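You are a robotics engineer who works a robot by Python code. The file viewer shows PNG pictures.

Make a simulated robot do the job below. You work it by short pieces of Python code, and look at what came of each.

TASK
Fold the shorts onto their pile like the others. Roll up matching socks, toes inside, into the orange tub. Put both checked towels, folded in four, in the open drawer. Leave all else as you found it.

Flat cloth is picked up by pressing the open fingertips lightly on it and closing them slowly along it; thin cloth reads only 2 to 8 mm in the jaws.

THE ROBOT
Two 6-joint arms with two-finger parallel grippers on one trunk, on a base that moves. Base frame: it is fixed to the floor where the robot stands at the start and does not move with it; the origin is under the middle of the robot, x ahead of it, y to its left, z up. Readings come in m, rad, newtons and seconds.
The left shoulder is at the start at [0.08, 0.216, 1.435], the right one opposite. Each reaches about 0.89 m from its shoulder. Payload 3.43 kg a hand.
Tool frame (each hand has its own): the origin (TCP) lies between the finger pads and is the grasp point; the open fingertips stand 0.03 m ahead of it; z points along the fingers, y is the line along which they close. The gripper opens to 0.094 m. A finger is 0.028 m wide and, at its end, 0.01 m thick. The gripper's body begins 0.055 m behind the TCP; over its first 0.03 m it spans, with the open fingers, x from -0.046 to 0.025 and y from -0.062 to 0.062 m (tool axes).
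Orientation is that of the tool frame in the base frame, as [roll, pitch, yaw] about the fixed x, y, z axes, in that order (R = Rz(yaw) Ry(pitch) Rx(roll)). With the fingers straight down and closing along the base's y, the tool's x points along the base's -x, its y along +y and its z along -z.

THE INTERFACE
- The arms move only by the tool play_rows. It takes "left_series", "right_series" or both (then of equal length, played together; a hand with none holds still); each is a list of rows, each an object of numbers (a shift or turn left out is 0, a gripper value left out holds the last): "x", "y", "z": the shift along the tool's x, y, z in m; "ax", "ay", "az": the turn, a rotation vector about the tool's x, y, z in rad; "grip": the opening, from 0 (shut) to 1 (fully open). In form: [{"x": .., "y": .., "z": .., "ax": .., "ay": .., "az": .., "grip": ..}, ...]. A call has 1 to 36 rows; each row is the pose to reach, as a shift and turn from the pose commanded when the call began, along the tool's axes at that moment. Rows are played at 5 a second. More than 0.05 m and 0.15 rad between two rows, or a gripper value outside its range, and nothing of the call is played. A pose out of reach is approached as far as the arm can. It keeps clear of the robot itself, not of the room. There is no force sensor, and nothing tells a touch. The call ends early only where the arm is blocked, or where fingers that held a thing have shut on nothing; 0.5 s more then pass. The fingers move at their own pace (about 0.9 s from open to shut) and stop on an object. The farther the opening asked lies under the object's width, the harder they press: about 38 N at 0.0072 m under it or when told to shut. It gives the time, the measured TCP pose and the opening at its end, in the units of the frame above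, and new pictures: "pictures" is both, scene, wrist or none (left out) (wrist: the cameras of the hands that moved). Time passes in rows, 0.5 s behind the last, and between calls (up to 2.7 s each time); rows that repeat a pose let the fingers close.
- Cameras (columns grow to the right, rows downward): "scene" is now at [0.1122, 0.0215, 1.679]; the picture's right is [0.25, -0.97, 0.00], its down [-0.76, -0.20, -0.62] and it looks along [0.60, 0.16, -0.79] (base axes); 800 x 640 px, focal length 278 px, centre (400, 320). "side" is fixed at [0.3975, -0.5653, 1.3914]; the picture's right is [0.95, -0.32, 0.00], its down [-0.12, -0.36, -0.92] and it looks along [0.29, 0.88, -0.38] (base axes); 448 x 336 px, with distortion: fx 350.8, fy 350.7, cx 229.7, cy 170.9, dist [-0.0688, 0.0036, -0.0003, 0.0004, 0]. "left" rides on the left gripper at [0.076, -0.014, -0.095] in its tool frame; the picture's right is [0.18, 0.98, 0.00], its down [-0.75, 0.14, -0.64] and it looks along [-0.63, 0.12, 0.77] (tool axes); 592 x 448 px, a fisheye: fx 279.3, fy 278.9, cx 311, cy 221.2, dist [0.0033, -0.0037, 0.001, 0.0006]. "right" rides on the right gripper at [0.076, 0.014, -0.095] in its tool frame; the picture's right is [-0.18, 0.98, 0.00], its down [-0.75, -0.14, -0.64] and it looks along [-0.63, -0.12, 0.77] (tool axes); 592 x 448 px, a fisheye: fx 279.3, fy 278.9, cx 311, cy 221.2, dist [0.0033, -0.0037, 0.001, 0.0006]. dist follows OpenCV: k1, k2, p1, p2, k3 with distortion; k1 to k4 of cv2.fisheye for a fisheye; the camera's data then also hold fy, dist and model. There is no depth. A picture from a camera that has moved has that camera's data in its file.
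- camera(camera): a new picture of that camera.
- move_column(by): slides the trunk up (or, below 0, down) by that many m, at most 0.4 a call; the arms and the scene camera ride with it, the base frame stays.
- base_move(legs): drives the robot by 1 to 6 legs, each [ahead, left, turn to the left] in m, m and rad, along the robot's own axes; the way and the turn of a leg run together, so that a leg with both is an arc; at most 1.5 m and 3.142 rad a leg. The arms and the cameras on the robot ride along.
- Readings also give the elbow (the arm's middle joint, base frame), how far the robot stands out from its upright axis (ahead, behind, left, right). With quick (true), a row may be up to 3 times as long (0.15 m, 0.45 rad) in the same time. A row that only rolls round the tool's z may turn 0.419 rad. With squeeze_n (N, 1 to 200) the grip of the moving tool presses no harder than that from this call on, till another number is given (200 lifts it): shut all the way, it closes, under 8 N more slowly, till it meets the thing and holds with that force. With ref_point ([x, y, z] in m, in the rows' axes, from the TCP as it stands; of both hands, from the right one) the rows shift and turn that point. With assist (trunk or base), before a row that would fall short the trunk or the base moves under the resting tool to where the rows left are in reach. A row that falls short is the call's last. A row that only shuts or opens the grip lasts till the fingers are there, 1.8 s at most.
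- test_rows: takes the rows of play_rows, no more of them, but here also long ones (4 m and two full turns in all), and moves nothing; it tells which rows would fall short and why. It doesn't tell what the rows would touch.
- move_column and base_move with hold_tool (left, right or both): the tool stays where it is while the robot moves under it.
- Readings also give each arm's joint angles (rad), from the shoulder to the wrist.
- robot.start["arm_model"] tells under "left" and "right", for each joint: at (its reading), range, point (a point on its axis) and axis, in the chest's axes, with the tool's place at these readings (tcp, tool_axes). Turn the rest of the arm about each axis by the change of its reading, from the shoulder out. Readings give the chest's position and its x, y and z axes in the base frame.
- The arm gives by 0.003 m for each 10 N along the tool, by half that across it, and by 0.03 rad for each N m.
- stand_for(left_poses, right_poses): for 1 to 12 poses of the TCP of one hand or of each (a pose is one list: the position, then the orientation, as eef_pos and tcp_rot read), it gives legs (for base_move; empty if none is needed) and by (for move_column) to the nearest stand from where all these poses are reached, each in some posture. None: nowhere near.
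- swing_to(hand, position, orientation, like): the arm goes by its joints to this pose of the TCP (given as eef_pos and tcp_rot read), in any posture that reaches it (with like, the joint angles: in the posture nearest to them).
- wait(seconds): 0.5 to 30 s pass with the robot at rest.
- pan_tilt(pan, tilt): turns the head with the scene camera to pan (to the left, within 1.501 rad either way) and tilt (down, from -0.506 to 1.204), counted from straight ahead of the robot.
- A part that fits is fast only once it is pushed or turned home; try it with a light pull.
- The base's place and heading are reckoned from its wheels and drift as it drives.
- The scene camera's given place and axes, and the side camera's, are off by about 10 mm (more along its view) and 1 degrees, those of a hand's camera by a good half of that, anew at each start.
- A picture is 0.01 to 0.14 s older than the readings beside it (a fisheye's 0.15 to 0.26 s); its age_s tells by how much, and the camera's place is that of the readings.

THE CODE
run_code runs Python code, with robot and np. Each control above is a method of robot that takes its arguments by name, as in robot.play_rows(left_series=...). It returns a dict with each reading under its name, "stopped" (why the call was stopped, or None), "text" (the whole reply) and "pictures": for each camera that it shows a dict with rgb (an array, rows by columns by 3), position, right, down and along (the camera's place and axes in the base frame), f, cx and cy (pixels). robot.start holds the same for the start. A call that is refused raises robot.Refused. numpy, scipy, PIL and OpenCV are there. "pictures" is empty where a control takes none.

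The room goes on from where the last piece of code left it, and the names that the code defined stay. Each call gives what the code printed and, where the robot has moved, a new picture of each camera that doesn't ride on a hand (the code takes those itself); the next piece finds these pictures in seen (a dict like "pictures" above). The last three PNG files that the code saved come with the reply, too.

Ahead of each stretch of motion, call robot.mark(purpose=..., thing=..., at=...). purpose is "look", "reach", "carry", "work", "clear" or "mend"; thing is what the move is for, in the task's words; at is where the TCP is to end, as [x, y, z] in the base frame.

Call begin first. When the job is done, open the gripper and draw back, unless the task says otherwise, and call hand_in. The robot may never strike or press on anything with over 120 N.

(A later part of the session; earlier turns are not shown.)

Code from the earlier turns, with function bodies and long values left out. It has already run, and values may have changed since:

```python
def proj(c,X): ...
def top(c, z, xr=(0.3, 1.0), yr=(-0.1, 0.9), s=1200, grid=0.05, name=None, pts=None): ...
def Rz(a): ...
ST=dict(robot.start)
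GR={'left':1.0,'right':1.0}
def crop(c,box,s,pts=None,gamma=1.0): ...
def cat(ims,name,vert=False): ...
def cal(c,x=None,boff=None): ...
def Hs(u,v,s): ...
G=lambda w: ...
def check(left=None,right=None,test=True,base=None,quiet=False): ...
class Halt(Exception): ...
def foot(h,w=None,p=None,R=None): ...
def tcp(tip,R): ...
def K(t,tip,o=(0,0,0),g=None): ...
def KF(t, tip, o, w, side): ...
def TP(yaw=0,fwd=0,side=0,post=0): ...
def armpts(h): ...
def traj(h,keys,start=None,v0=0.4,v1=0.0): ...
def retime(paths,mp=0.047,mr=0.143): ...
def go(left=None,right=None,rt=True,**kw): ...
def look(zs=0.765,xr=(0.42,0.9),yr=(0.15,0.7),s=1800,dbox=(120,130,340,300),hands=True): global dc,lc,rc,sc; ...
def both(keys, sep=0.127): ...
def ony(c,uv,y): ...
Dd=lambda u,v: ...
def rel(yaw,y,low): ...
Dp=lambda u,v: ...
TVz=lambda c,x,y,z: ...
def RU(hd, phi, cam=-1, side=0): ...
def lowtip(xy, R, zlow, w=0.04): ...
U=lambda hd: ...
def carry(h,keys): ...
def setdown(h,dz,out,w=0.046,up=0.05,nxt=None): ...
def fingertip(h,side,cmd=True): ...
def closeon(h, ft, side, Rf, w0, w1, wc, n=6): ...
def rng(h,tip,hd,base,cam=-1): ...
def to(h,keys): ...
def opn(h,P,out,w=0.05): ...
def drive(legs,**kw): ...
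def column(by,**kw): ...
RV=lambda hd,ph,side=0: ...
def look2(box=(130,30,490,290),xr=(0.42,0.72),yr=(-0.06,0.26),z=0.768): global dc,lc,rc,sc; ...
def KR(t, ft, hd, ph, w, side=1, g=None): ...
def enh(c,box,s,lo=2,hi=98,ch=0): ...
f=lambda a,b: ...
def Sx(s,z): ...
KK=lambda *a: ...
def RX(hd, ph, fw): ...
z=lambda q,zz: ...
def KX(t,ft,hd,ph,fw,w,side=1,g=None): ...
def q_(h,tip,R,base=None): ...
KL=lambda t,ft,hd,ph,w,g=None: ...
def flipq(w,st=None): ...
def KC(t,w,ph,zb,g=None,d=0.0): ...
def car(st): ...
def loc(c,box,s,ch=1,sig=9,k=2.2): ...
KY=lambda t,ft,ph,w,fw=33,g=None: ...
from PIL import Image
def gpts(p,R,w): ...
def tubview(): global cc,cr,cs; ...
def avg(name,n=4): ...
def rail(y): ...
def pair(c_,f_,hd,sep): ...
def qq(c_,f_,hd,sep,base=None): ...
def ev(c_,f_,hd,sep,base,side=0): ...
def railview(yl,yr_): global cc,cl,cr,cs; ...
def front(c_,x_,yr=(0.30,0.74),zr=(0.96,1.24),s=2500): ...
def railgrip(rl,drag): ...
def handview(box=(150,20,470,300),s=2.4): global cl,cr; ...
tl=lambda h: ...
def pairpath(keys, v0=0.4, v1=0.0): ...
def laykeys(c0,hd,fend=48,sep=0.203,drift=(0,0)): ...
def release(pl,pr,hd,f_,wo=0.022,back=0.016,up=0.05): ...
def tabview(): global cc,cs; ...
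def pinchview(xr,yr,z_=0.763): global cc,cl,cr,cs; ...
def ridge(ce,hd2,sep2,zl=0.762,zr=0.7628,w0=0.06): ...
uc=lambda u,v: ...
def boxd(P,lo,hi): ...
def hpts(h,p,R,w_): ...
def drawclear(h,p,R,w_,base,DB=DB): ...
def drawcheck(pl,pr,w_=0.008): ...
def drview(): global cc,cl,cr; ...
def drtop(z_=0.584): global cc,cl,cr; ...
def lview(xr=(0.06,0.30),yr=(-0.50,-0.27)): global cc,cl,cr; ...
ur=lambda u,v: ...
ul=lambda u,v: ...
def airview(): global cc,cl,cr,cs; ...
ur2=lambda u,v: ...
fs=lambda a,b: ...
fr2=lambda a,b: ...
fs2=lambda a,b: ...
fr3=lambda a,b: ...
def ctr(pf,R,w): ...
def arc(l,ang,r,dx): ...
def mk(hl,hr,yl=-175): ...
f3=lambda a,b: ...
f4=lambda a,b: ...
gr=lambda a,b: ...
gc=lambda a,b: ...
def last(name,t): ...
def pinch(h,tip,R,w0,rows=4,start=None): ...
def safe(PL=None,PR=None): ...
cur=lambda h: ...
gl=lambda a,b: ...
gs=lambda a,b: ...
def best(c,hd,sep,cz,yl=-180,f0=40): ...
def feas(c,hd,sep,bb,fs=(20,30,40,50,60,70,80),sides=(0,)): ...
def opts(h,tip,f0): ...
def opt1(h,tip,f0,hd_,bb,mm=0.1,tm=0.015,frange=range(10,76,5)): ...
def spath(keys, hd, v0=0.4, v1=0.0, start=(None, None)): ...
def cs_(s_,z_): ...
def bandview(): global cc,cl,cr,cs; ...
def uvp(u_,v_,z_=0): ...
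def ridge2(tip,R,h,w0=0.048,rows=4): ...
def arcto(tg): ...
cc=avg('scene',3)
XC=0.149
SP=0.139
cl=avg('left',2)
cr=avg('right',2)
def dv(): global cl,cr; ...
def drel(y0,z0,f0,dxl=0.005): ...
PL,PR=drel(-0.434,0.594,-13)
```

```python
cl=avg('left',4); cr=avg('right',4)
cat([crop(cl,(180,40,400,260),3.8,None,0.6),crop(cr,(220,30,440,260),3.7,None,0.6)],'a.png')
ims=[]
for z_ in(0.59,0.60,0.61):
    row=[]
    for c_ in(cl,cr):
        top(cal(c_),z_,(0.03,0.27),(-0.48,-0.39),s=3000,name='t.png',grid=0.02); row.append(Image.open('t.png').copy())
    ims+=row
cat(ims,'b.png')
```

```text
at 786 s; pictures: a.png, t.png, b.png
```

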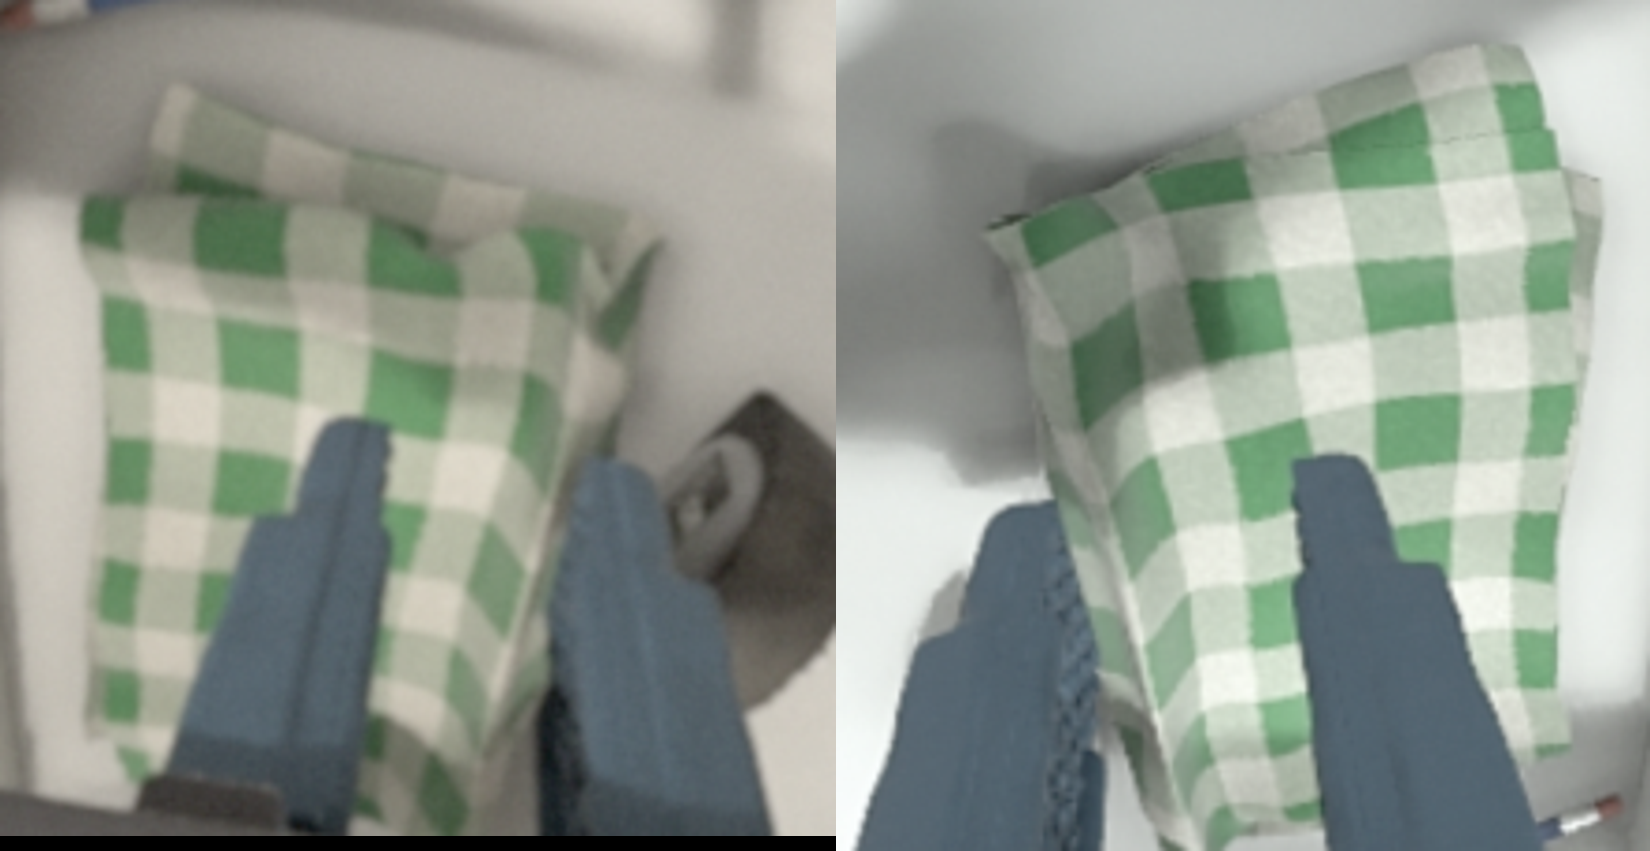

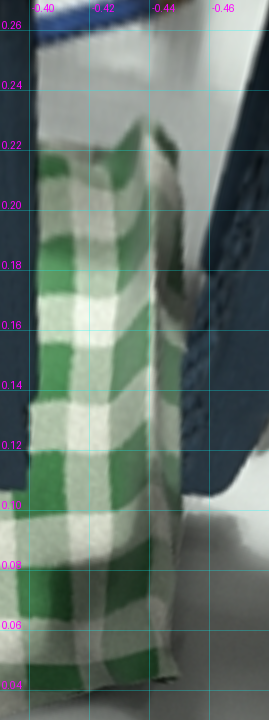

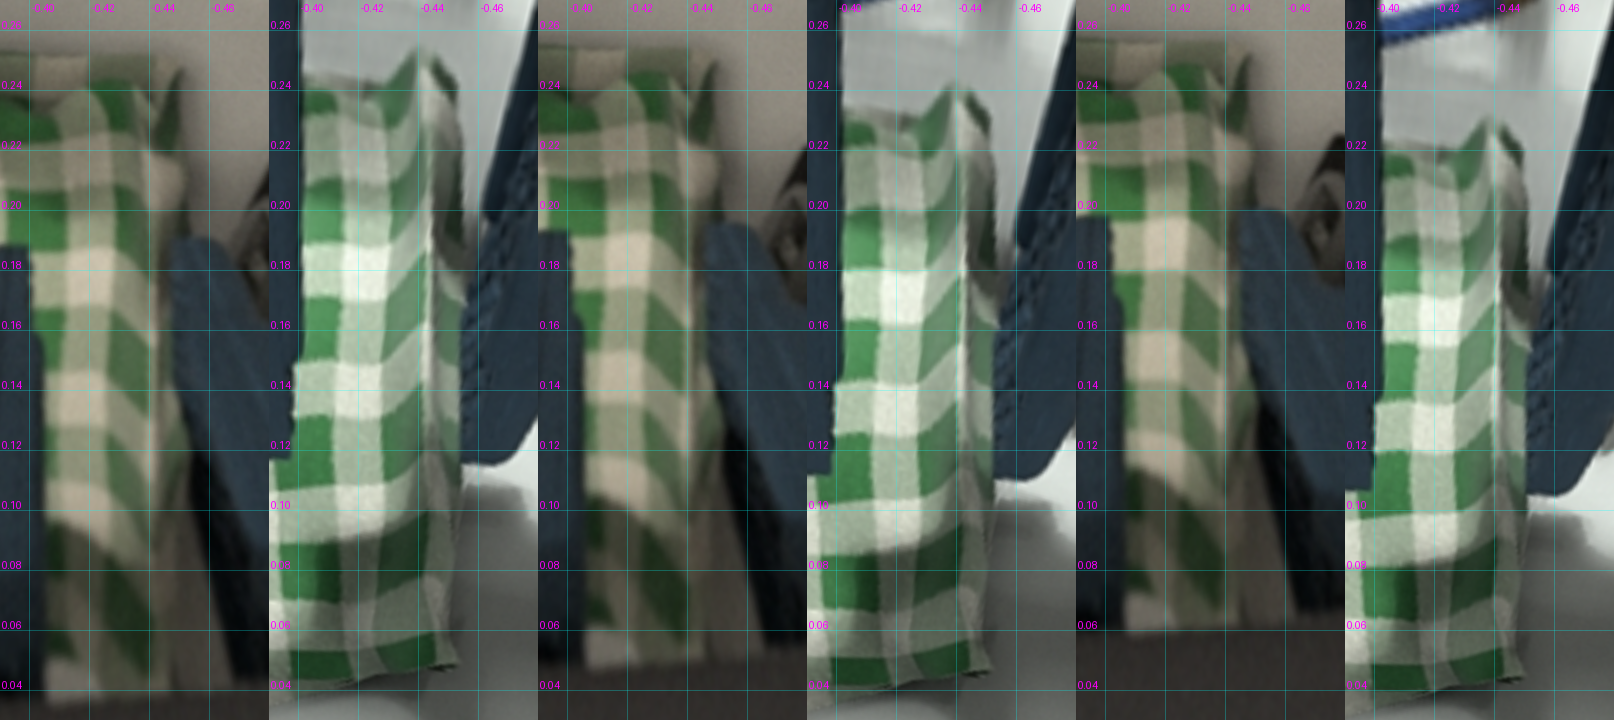

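```python
robot.mark(purpose='work',thing='green checked towel',at=[XC,-0.435,0.62])
X2=XC+0.002; S2=0.144; g_=G(0.004)
PL,PR=pairpath([(5,(X2,-0.432,0.626),-4,-90,S2,g_),(8,(X2,-0.444,0.606),-4,-90,S2,g_),(11,(X2,-0.452,0.5885),-4,-90,S2,g_),(12,(X2,-0.451,0.5865),-4,-90,S2,g_),(16,(X2,-0.433,0.5865),-4,-90,S2,g_),(18,(X2,-0.432,0.605),-4,-90,S2,g_),(22,(X2,-0.42,0.69),-1,-90,S2,g_)])
drawcheck(PL,PR,0.004)
go(PL,PR); drtop(0.586)
cat([crop(cl,(180,40,400,260),3.8,None,0.6),crop(cr,(220,30,440,260),3.7,None,0.6)],'b.png')
```

```text
{'panel': 0.049, 'front': 0.089, 'rsid': 0.026, 'lsid': 0.007, 'top': 0.031, 'tape': 0.024, 'tape2': 0.007}
rows 22 {'left': (0.0288, 0.018), 'right': (0.0288, 0.018)} arms/torso/joint margin/short [0.034 0.058 0.244 0.   ]
every row is in reach
t 790.6 stopped None base [0.0983, 0.0483, -1.583] chest z 1.2603
  left [ 0.2235 -0.4195  0.7201] err mm [0.5 1.  0.1] rot err [-0.002  0.005  0.007] w 0.003 q [-0.215, 0.122, 0.0, 1.627, 0.009, -1.765, -1.335]
  right [ 0.079  -0.4192  0.7201] err mm [0.  1.3 0.1] rot err [ 0.    -0.003  0.002] w 0.0035 q [-0.469, 0.237, 0.0, 1.475, 0.012, -1.728, -1.114]
wall 17.5
at 791 s; pictures: scene, side, t.png, a.png, b.png
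```

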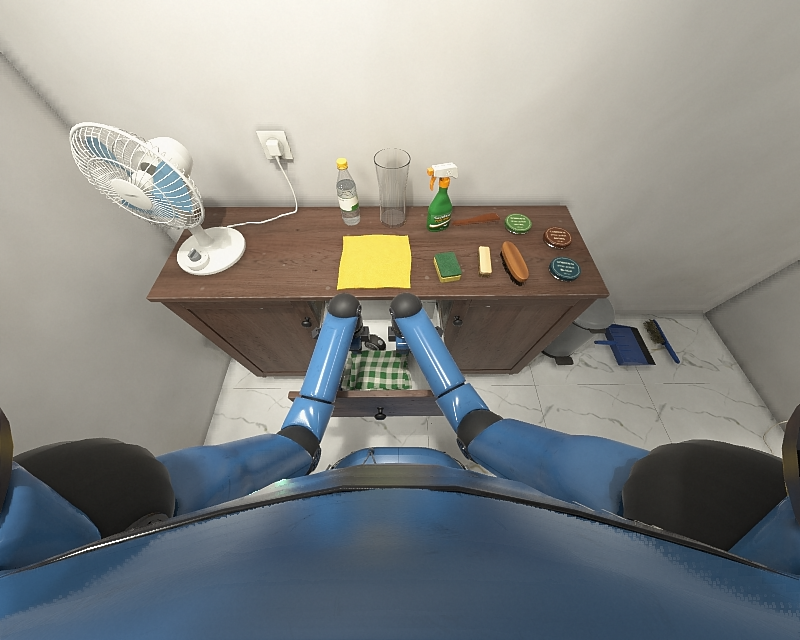

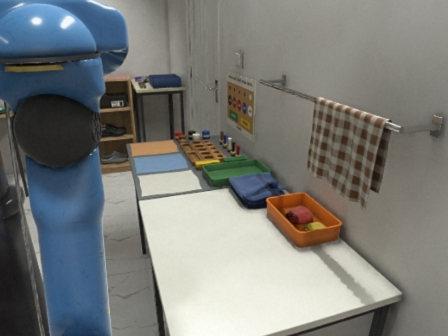

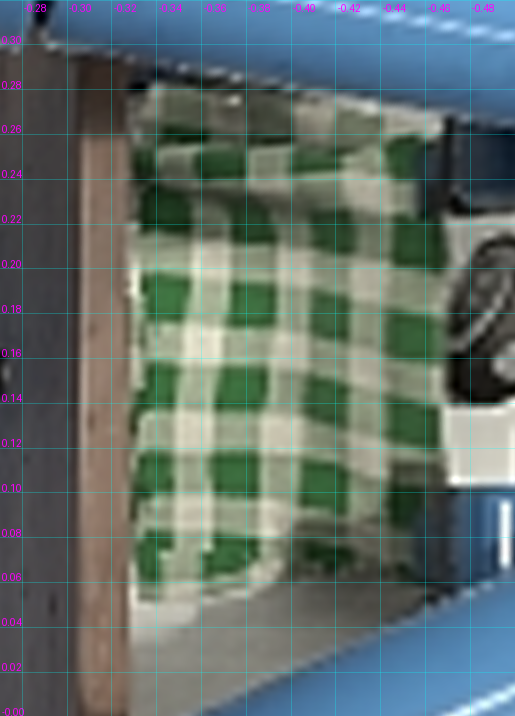

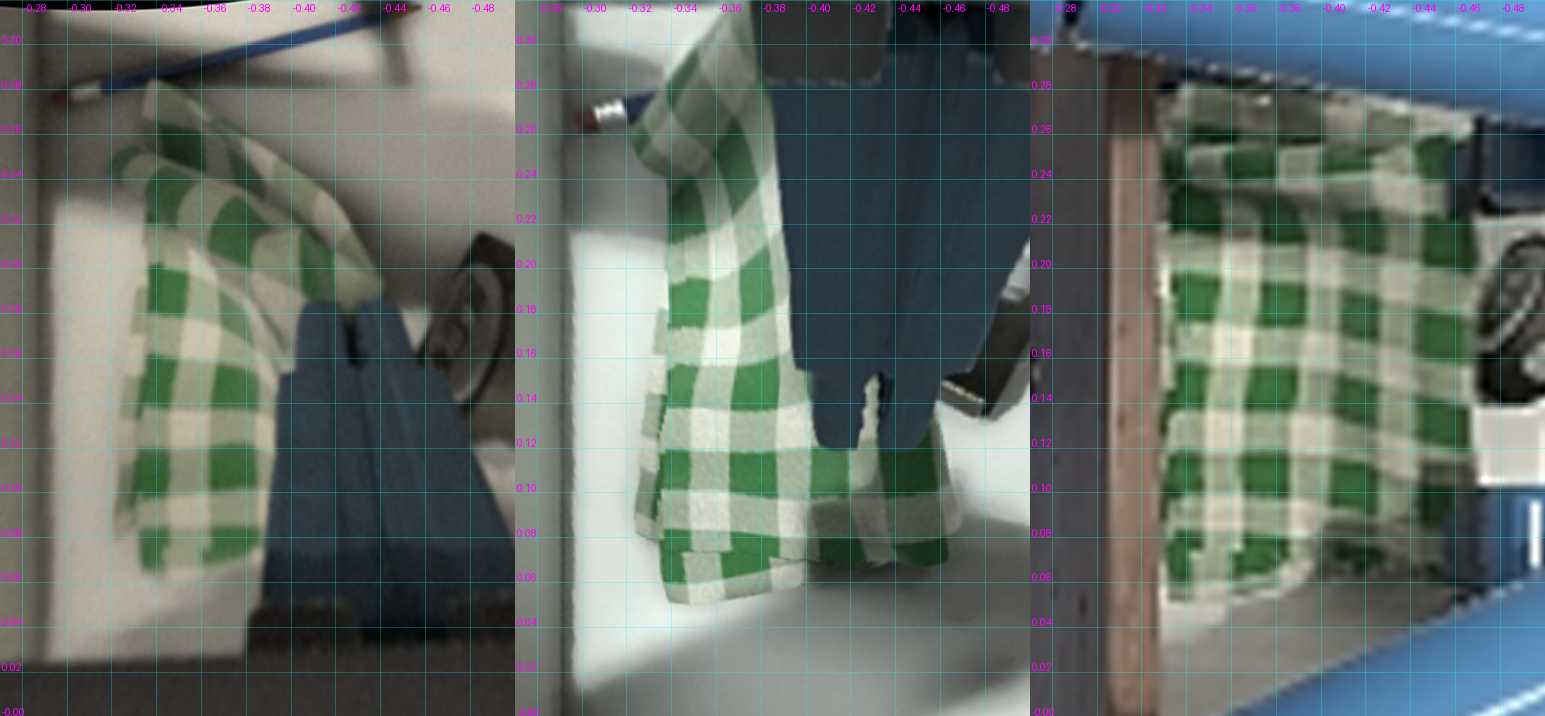

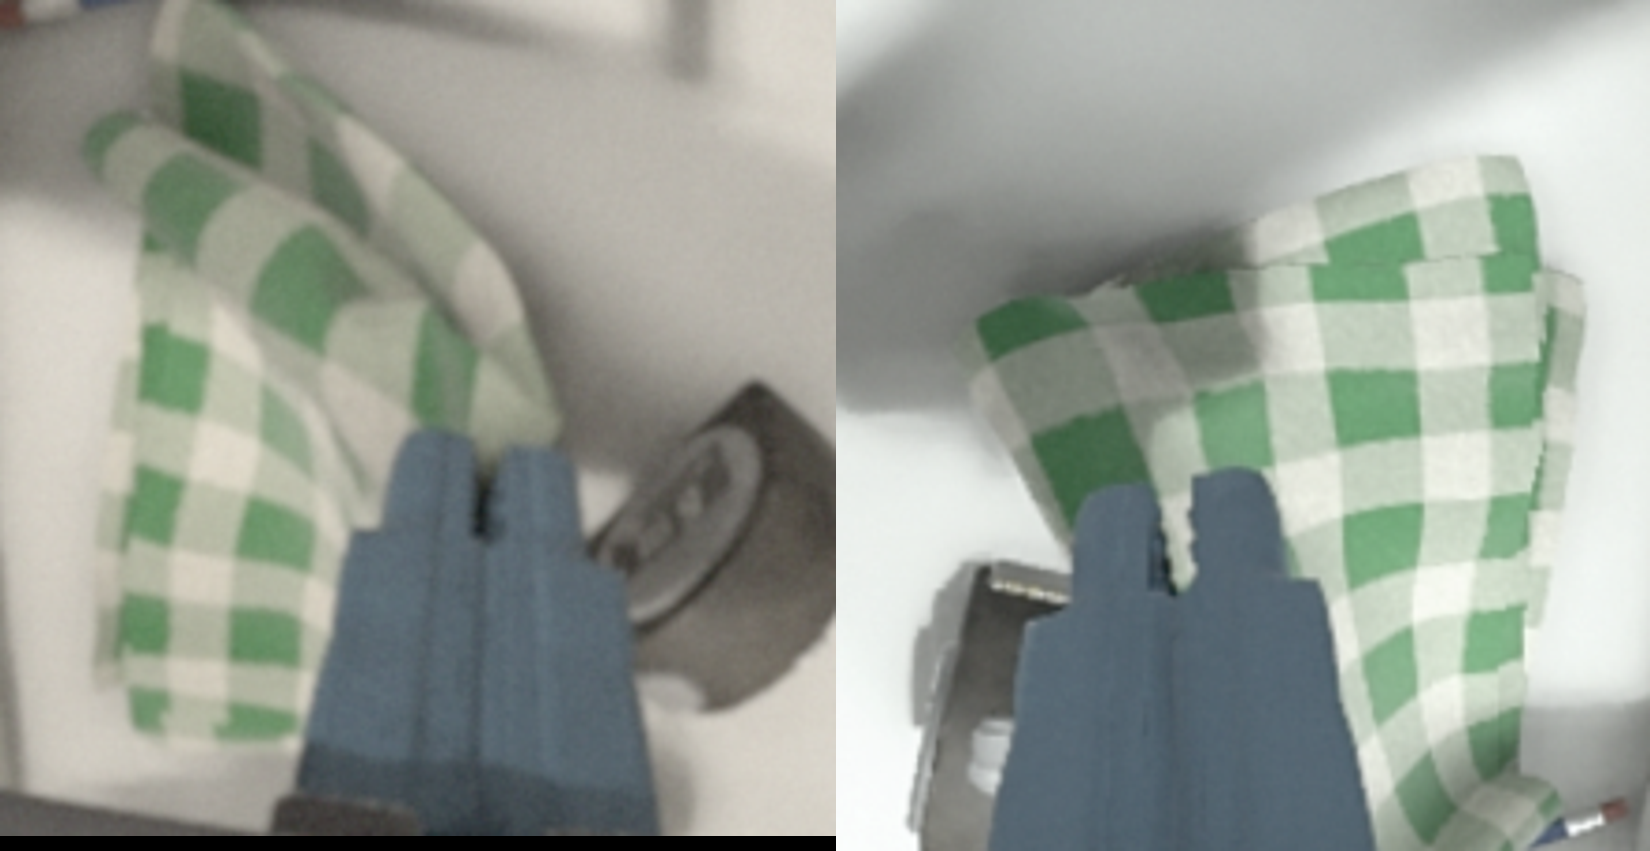

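```python
robot.mark(purpose='mend',thing='green checked towel',at=[0.232,-0.45,0.628])
PL=traj('left',[K(4,(0.228,-0.431,0.655),TP(-90,-4,2,-90),G(0.003)),K(8,(0.231,-0.442,0.62),TP(-90,-7,4,-90),G(0.003)),K(12,(0.232,-0.447,0.598),TP(-90,-8,4.5,-90),G(0.003))])
PL=[(p,R,GR['left']) for p,R,g in PL]
drawcheck(PL,cur('right'),0.004)
if safe(PL,None)>0.012:
    go(PL,None); drtop(0.586)
    cat([crop(cl,(130,30,400,280),3.2,None,0.6),crop(cr,(220,30,440,280),3.2,None,0.6)],'b.png')
```

```text
{'panel': 0.07, 'front': 0.102, 'rsid': 0.086, 'lsid': 0.007, 'top': 0.022, 'tape': 0.029, 'tape2': 0.013}
clear [0.034 0.034 0.035 0.037 0.04  0.043 0.043 0.044 0.045 0.044 0.044 0.045] 0.045
rows 12 {'left': (0.0111, 0.019)} arms/torso/joint margin/short [0.034 0.061 0.255 0.   ]
every row is in reach
t 793.6 stopped None base [0.0983, 0.0483, -1.583] chest z 1.2603
  left [ 0.2302 -0.4501  0.6275] err mm [ 0.5  1.1 -0.1] rot err [-0.004  0.002  0.003] w 0.003 q [-0.208, 0.328, 0.0, 1.044, -0.044, -1.52, -1.335]
  right [ 0.0791 -0.4197  0.7198] err mm [ 0.1  0.8 -0.2] rot err [ 0.002 -0.003  0.002] w 0.0035 q [-0.469, 0.239, 0.0, 1.473, 0.012, -1.726, -1.114]
wall 10.0
at 794 s; pictures: scene, side, t.png, a.png, b.png
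```

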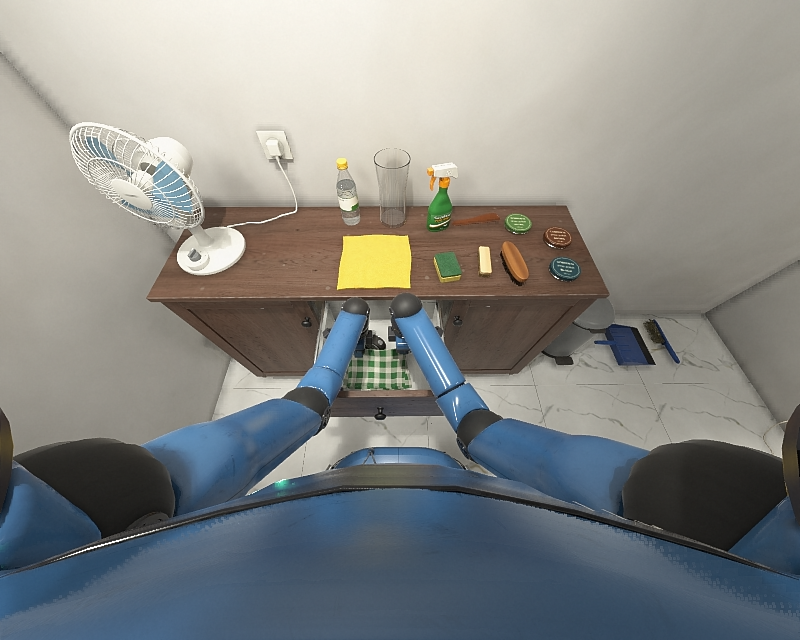

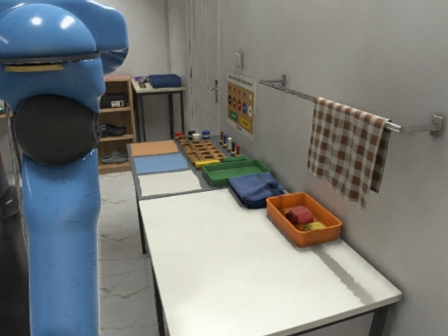

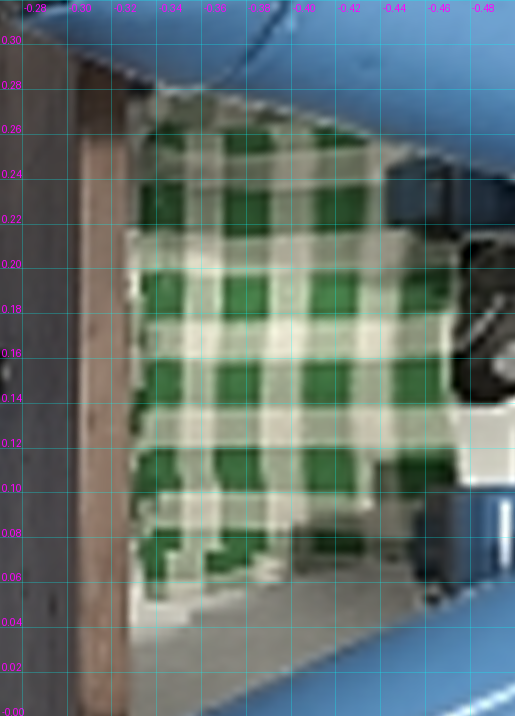

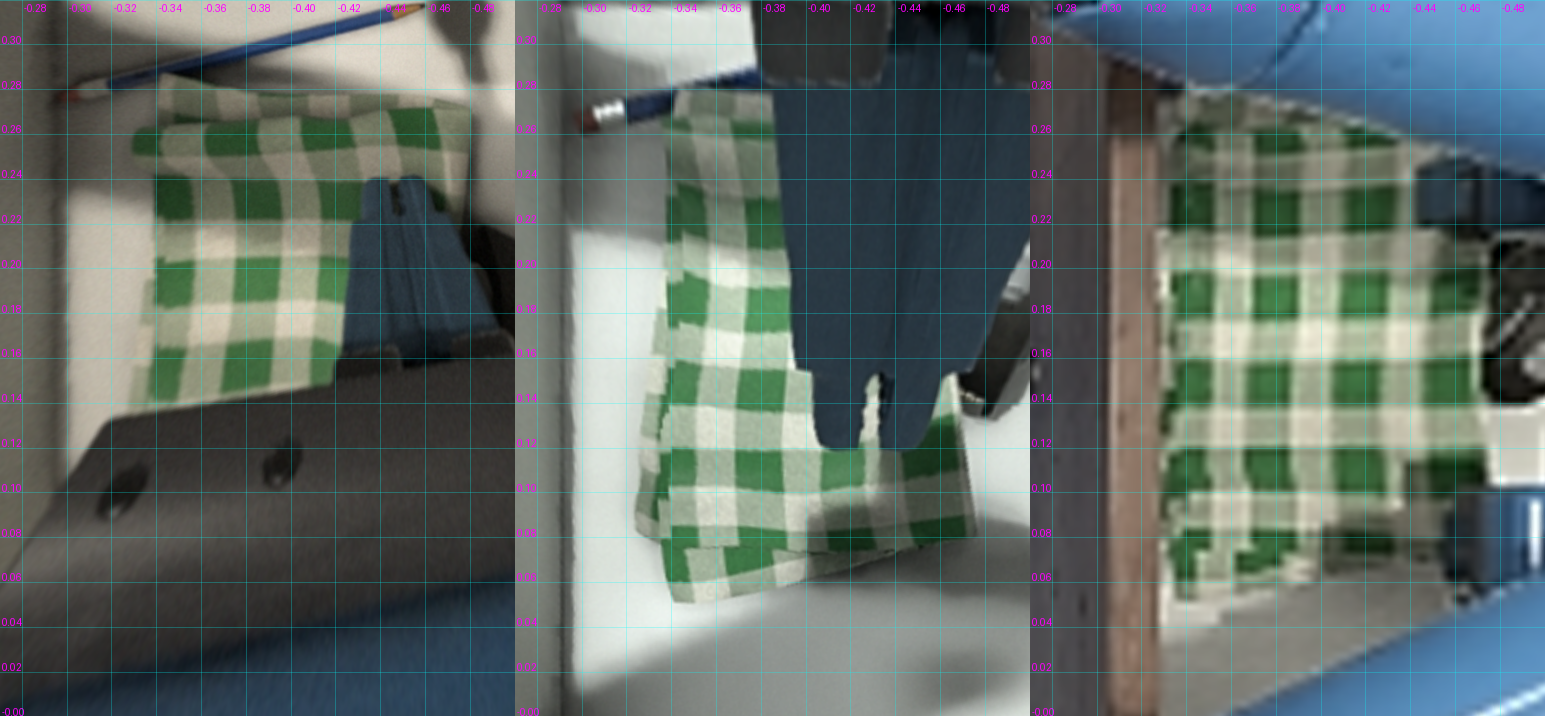

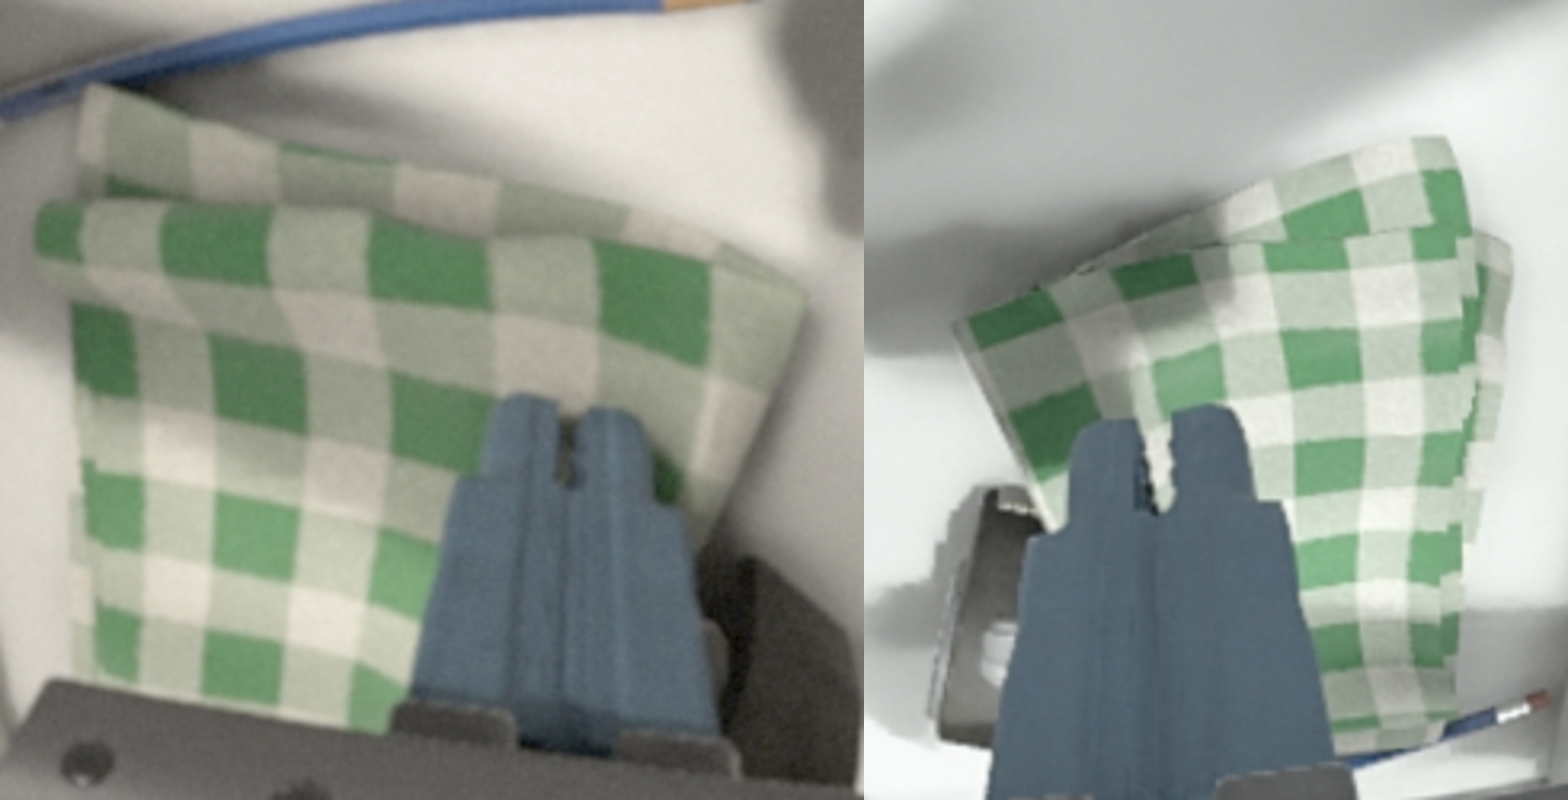

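```python
robot.mark(purpose='clear',thing='green checked towel',at=[0.15,-0.42,0.88])
P_=pair((0.125,-0.435,0.865),26,-90,0.19)
PL=traj('left',[K(2,(0.231,-0.446,0.603),TP(-90,-8,4.5,-90),G(0.016)),K(6,(0.226,-0.43,0.68),TP(-90,-2,2,-90),G(0.024)),K(10,(0.222,-0.425,0.79),TP(-90,12,0,-90),G(0.036)),K(14,*P_['left'],G(0.044))])
PR=traj('right',[K(6,(0.075,-0.42,0.735),TP(90,4,0,-90),G(0.02)),K(10,(0.05,-0.426,0.81),TP(90,15,0,-90),G(0.036)),K(14,*P_['right'],G(0.044))])
drawcheck(PL,PR,0.004)
if safe(PL,PR)>0.012:
    go(PL,PR); drtop(0.586)
    cat([crop(cl,(200,60,400,260),4,None,0.6),crop(cr,(220,60,420,260),4,None,0.6)],'b.png')
```

```text
{'panel': 0.07, 'front': 0.104, 'rsid': 0.088, 'lsid': 0.007, 'top': 0.022, 'tape': 0.029, 'tape2': 0.011}
clear [0.044 0.044 0.045 0.045 0.045 0.046 0.046 0.051 0.058 0.063 0.068 0.074
 0.078 0.08 ] 0.08
rows 14 {'left': (0.0296, 0.08), 'right': (0.0225, 0.063)} arms/torso/joint margin/short [0.044 0.037 0.138 0.   ]
every row is in reach
t 796.7 stopped None base [0.0983, 0.0483, -1.583] chest z 1.2603
  left [ 0.2213 -0.4209  0.8919] err mm [ 1.3  0.9 -0.1] rot err [-0.002  0.009  0.   ] w 0.044 q [-0.286, 0.024, 0.0, 2.25, -0.127, -1.833, -1.33]
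  right [ 0.0296 -0.421   0.8917] err mm [-0.4  0.8 -0.3] rot err [ 0.003 -0.004  0.   ] w 0.0435 q [-0.457, 0.089, 0.0, 2.171, -0.192, -1.845, -1.216]
wall 4.8
at 797 s; pictures: scene, side, t.png, a.png, b.png
```

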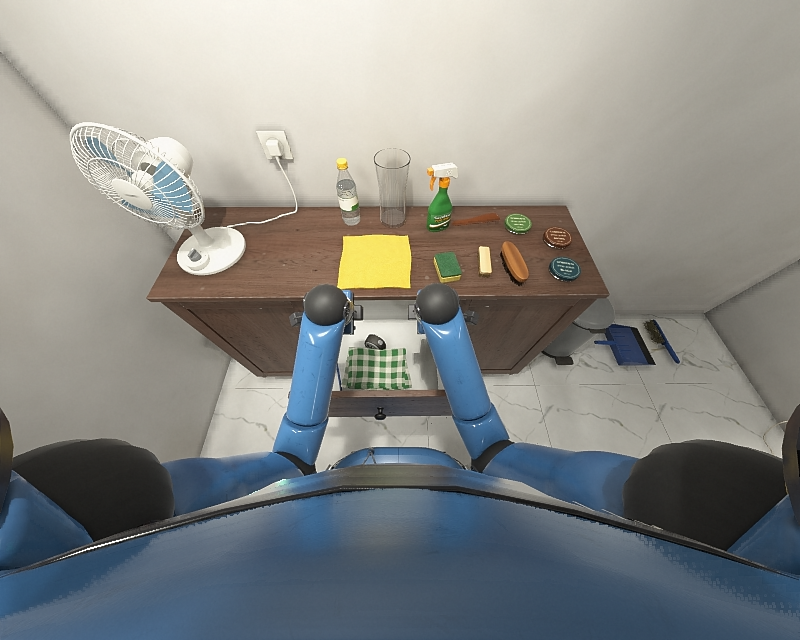

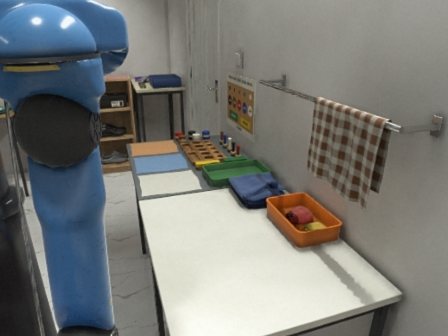

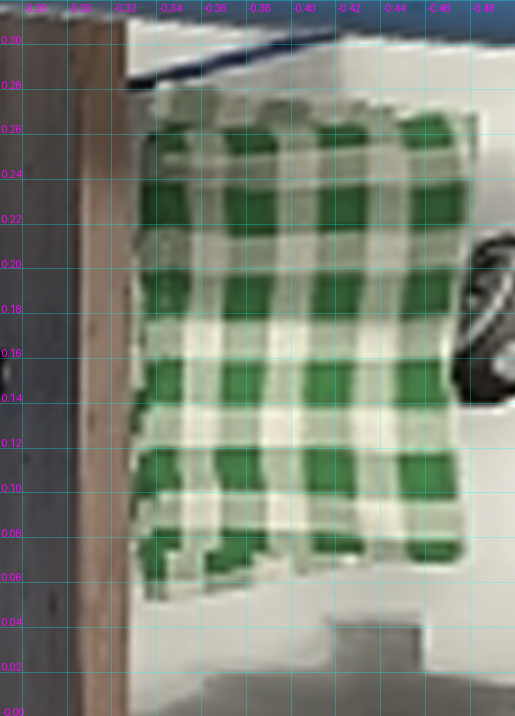

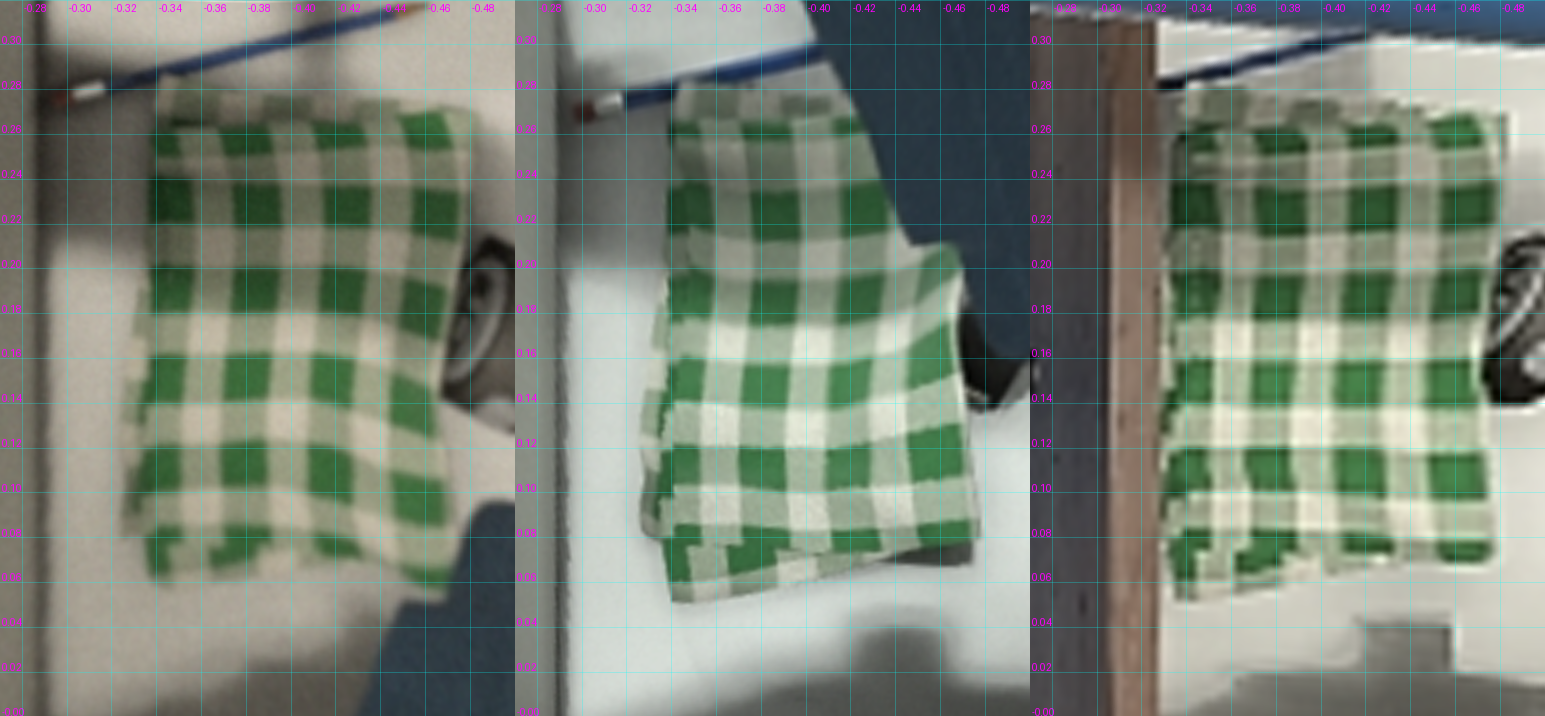

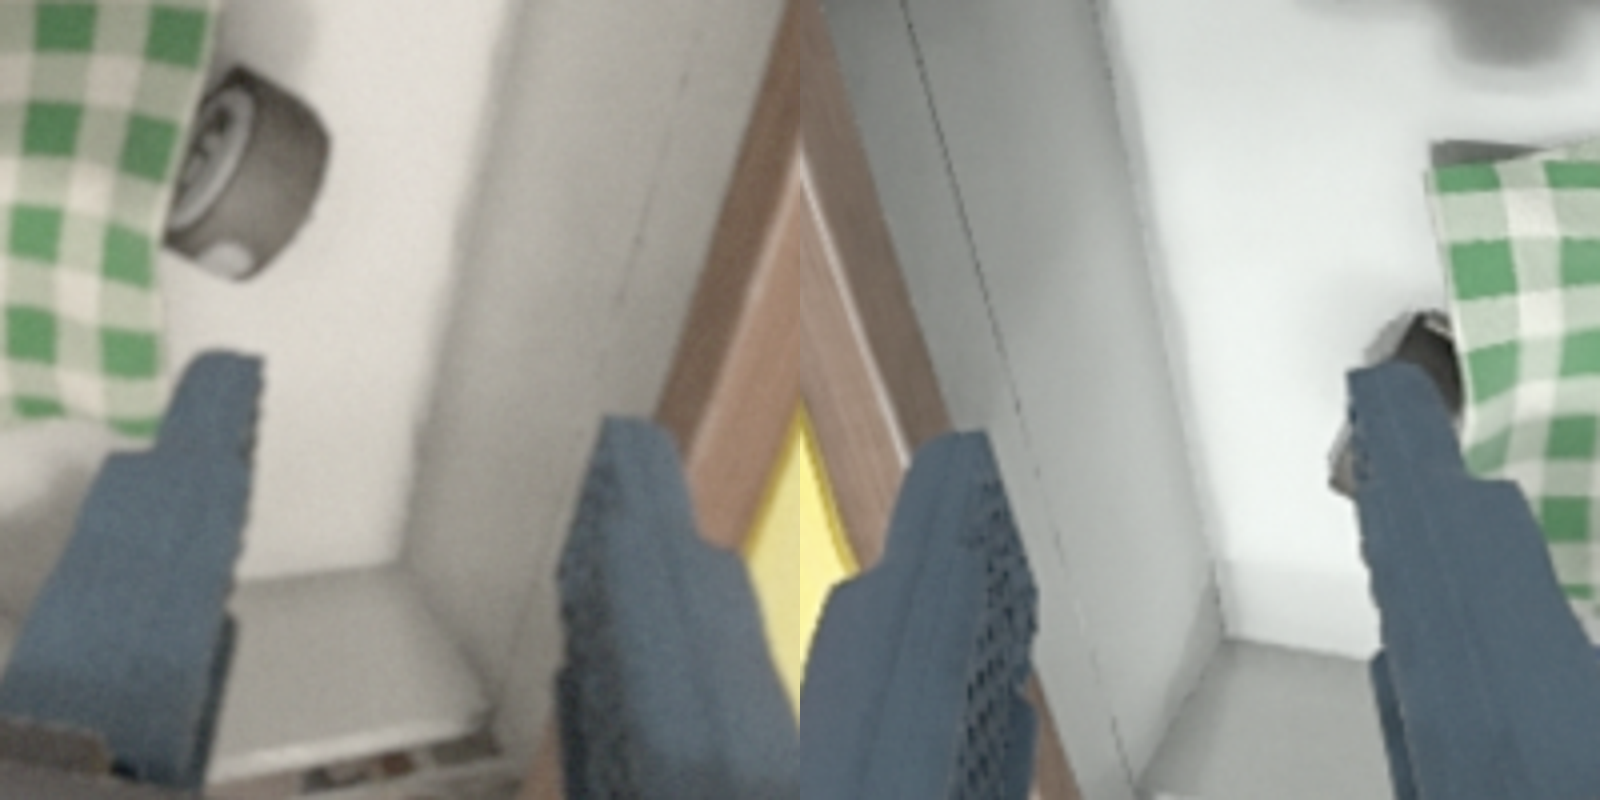

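```python
robot.mark(purpose='reach',thing='brown checked towel',at=[0.58,0.23,0.95])
column(0.06)
x,y,h=ST['robot x, y, heading']; mid=(x-0.09*np.cos(h),y-0.09*np.sin(h),h)
def arcfrom(fr,tg):
    t=tg[2]-fr[2]; d=Rz(-fr[2])[:2,:2]@np.array([tg[0]-fr[0],tg[1]-fr[1]])
    V=np.array([[np.sin(t),-(1-np.cos(t))],[1-np.cos(t),np.sin(t)]])/t; a=np.linalg.solve(V,d); return [float(a[0]),float(a[1]),float(t)]
leg=arcfrom(mid,(0.105,0.208,0.0)); print(leg)
drive([[-0.09,0,0],leg])
cc=avg('scene',4); cs=avg('side',4)
cat([front(cal(cc),0.941,(-0.02,0.35),(0.96,1.24),2200),front(cal(cs),0.941,(-0.02,0.35),(0.96,1.24),2200)],'a.png')
crop(cs,(295,80,410,225),6,None,0.8).save('b.png')
```

```text
[] None
t 798.0 stopped None base [0.0983, 0.0483, -1.583] chest z 1.3206
  left [ 0.2214 -0.4206  0.9515] err mm [0. 0. 0.] rot err [0. 0. 0.] w 0.044 q [-0.286, 0.024, 0.0, 2.248, -0.127, -1.833, -1.33]
  right [ 0.0297 -0.4209  0.9512] err mm [0. 0. 0.] rot err [0. 0. 0.] w 0.0435 q [-0.459, 0.089, 0.0, 2.169, -0.192, -1.843, -1.216]
[-0.050792891975934396, 0.05893736113178155, 1.583]
[] None
t 803.1 stopped None base [0.1038, 0.2103, 0.021] chest z 1.3205
  left [0.5733 0.3485 0.9518] err mm [0. 0. 0.] rot err [0. 0. 0.] w 0.044 q [-0.286, 0.024, 0.0, 2.25, -0.127, -1.834, -1.33]
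  right [0.5809 0.1569 0.9512] err mm [0. 0. 0.] rot err [0. 0. 0.] w 0.0435 q [-0.459, 0.087, 0.0, 2.171, -0.194, -1.84, -1.216]
at 803 s; pictures: scene, side, a.png, b.png
```

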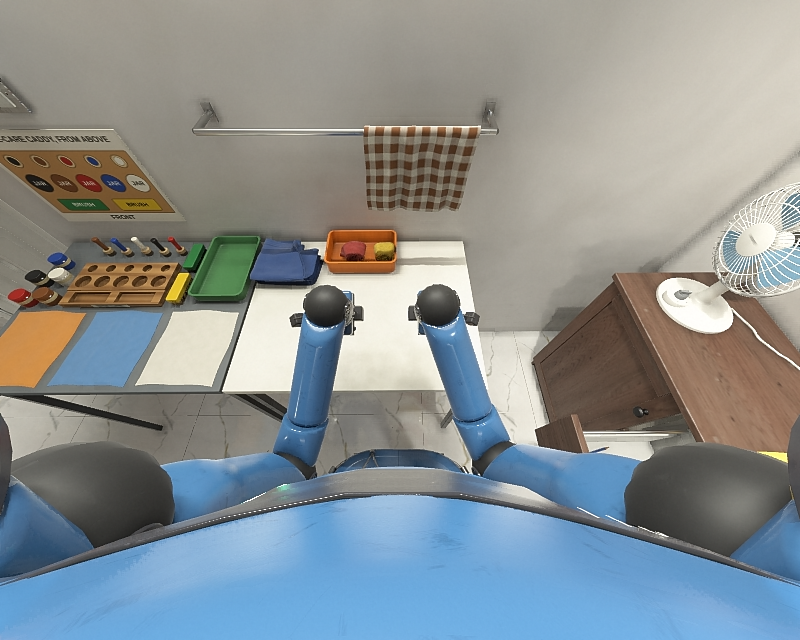

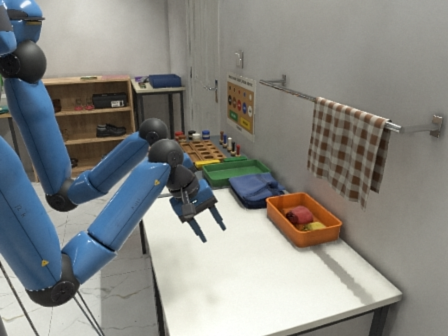

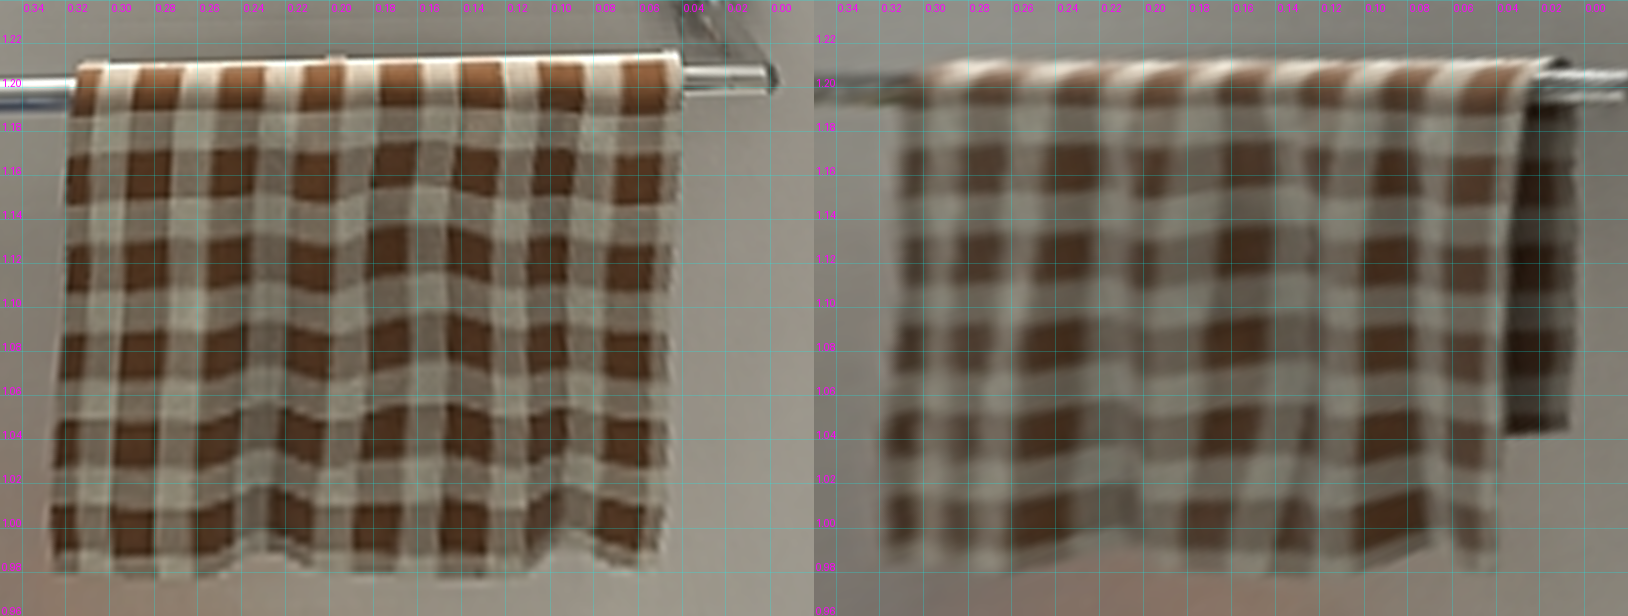

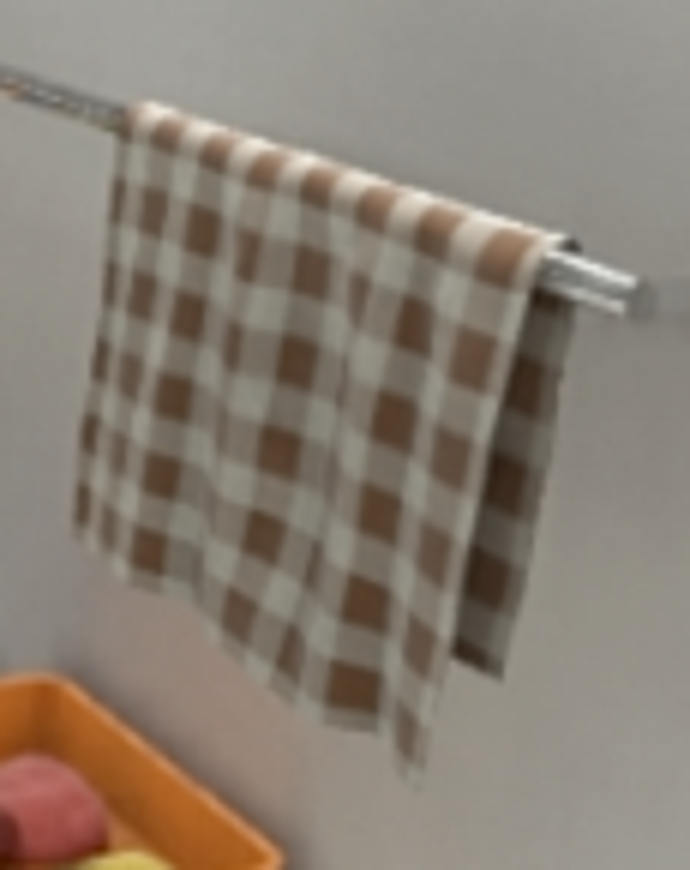

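```python
LN=105; RH={'left':TP(-90,LN,0,0),'right':TP(90,LN,0,0)}; zt=RH['left'][:,2]; print(zt)
YL,YR=0.279,0.067
def rl(y_): return rail(y_)+[0.003,0,0.002]
robot.mark(purpose='reach',thing='brown checked towel',at=[0.87,0.173,1.18])
PL=traj('left',[K(7,(0.75,0.31,1.10),TP(-90,68,0,0),G(0.056)),K(15,rl(YL)-0.052*zt,RH['left'],G(0.064))])
PR=traj('right',[K(7,(0.755,0.105,1.10),TP(90,68,0,0),G(0.056)),K(15,rl(YR)-0.052*zt,RH['right'],G(0.064))])
if safe(PL,PR)>0.012:
    go(PL,PR)
    cl=avg('left',3); cr=avg('right',3); ims=[]
    for c_,ys in((cl,np.arange(YL-0.08,YL+0.091,0.01)),(cr,np.arange(YR-0.08,YR+0.081,0.01))):
        ims.append(crop(c_,(160,0,460,330),2.6,proj(cal(c_),[rl(y_) for y_ in ys]),0.8))
    cat(ims,'a.png')
```

```text
[0.96592583 0.         0.25881905]
clear [0.085 0.086 0.088 0.09  0.092 0.094 0.095 0.096 0.097 0.099 0.1   0.101
 0.101 0.102 0.102] 0.102
rows 15 {'left': (0.0378, 0.125), 'right': (0.0381, 0.125)} arms/torso/joint margin/short [0.085 0.039 0.2   0.   ]
every row is in reach
t 806.5 stopped None base [0.1037, 0.2104, 0.021] chest z 1.3205
  left [0.8696 0.2786 1.1795] err mm [-0.5 -0.4  0. ] rot err [0.003 0.    0.   ] w 0.064 q [-0.319, 0.511, 0.0, 1.506, -1.037, -0.332, -0.642]
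  right [0.8726 0.0668 1.1804] err mm [-0.4 -0.2  0.1] rot err [-0.004  0.005 -0.002] w 0.0625 q [-0.12, 0.447, 0.0, 1.62, -0.543, -0.274, -1.086]
wall 3.1
at 806 s; pictures: scene, side, a.png
```

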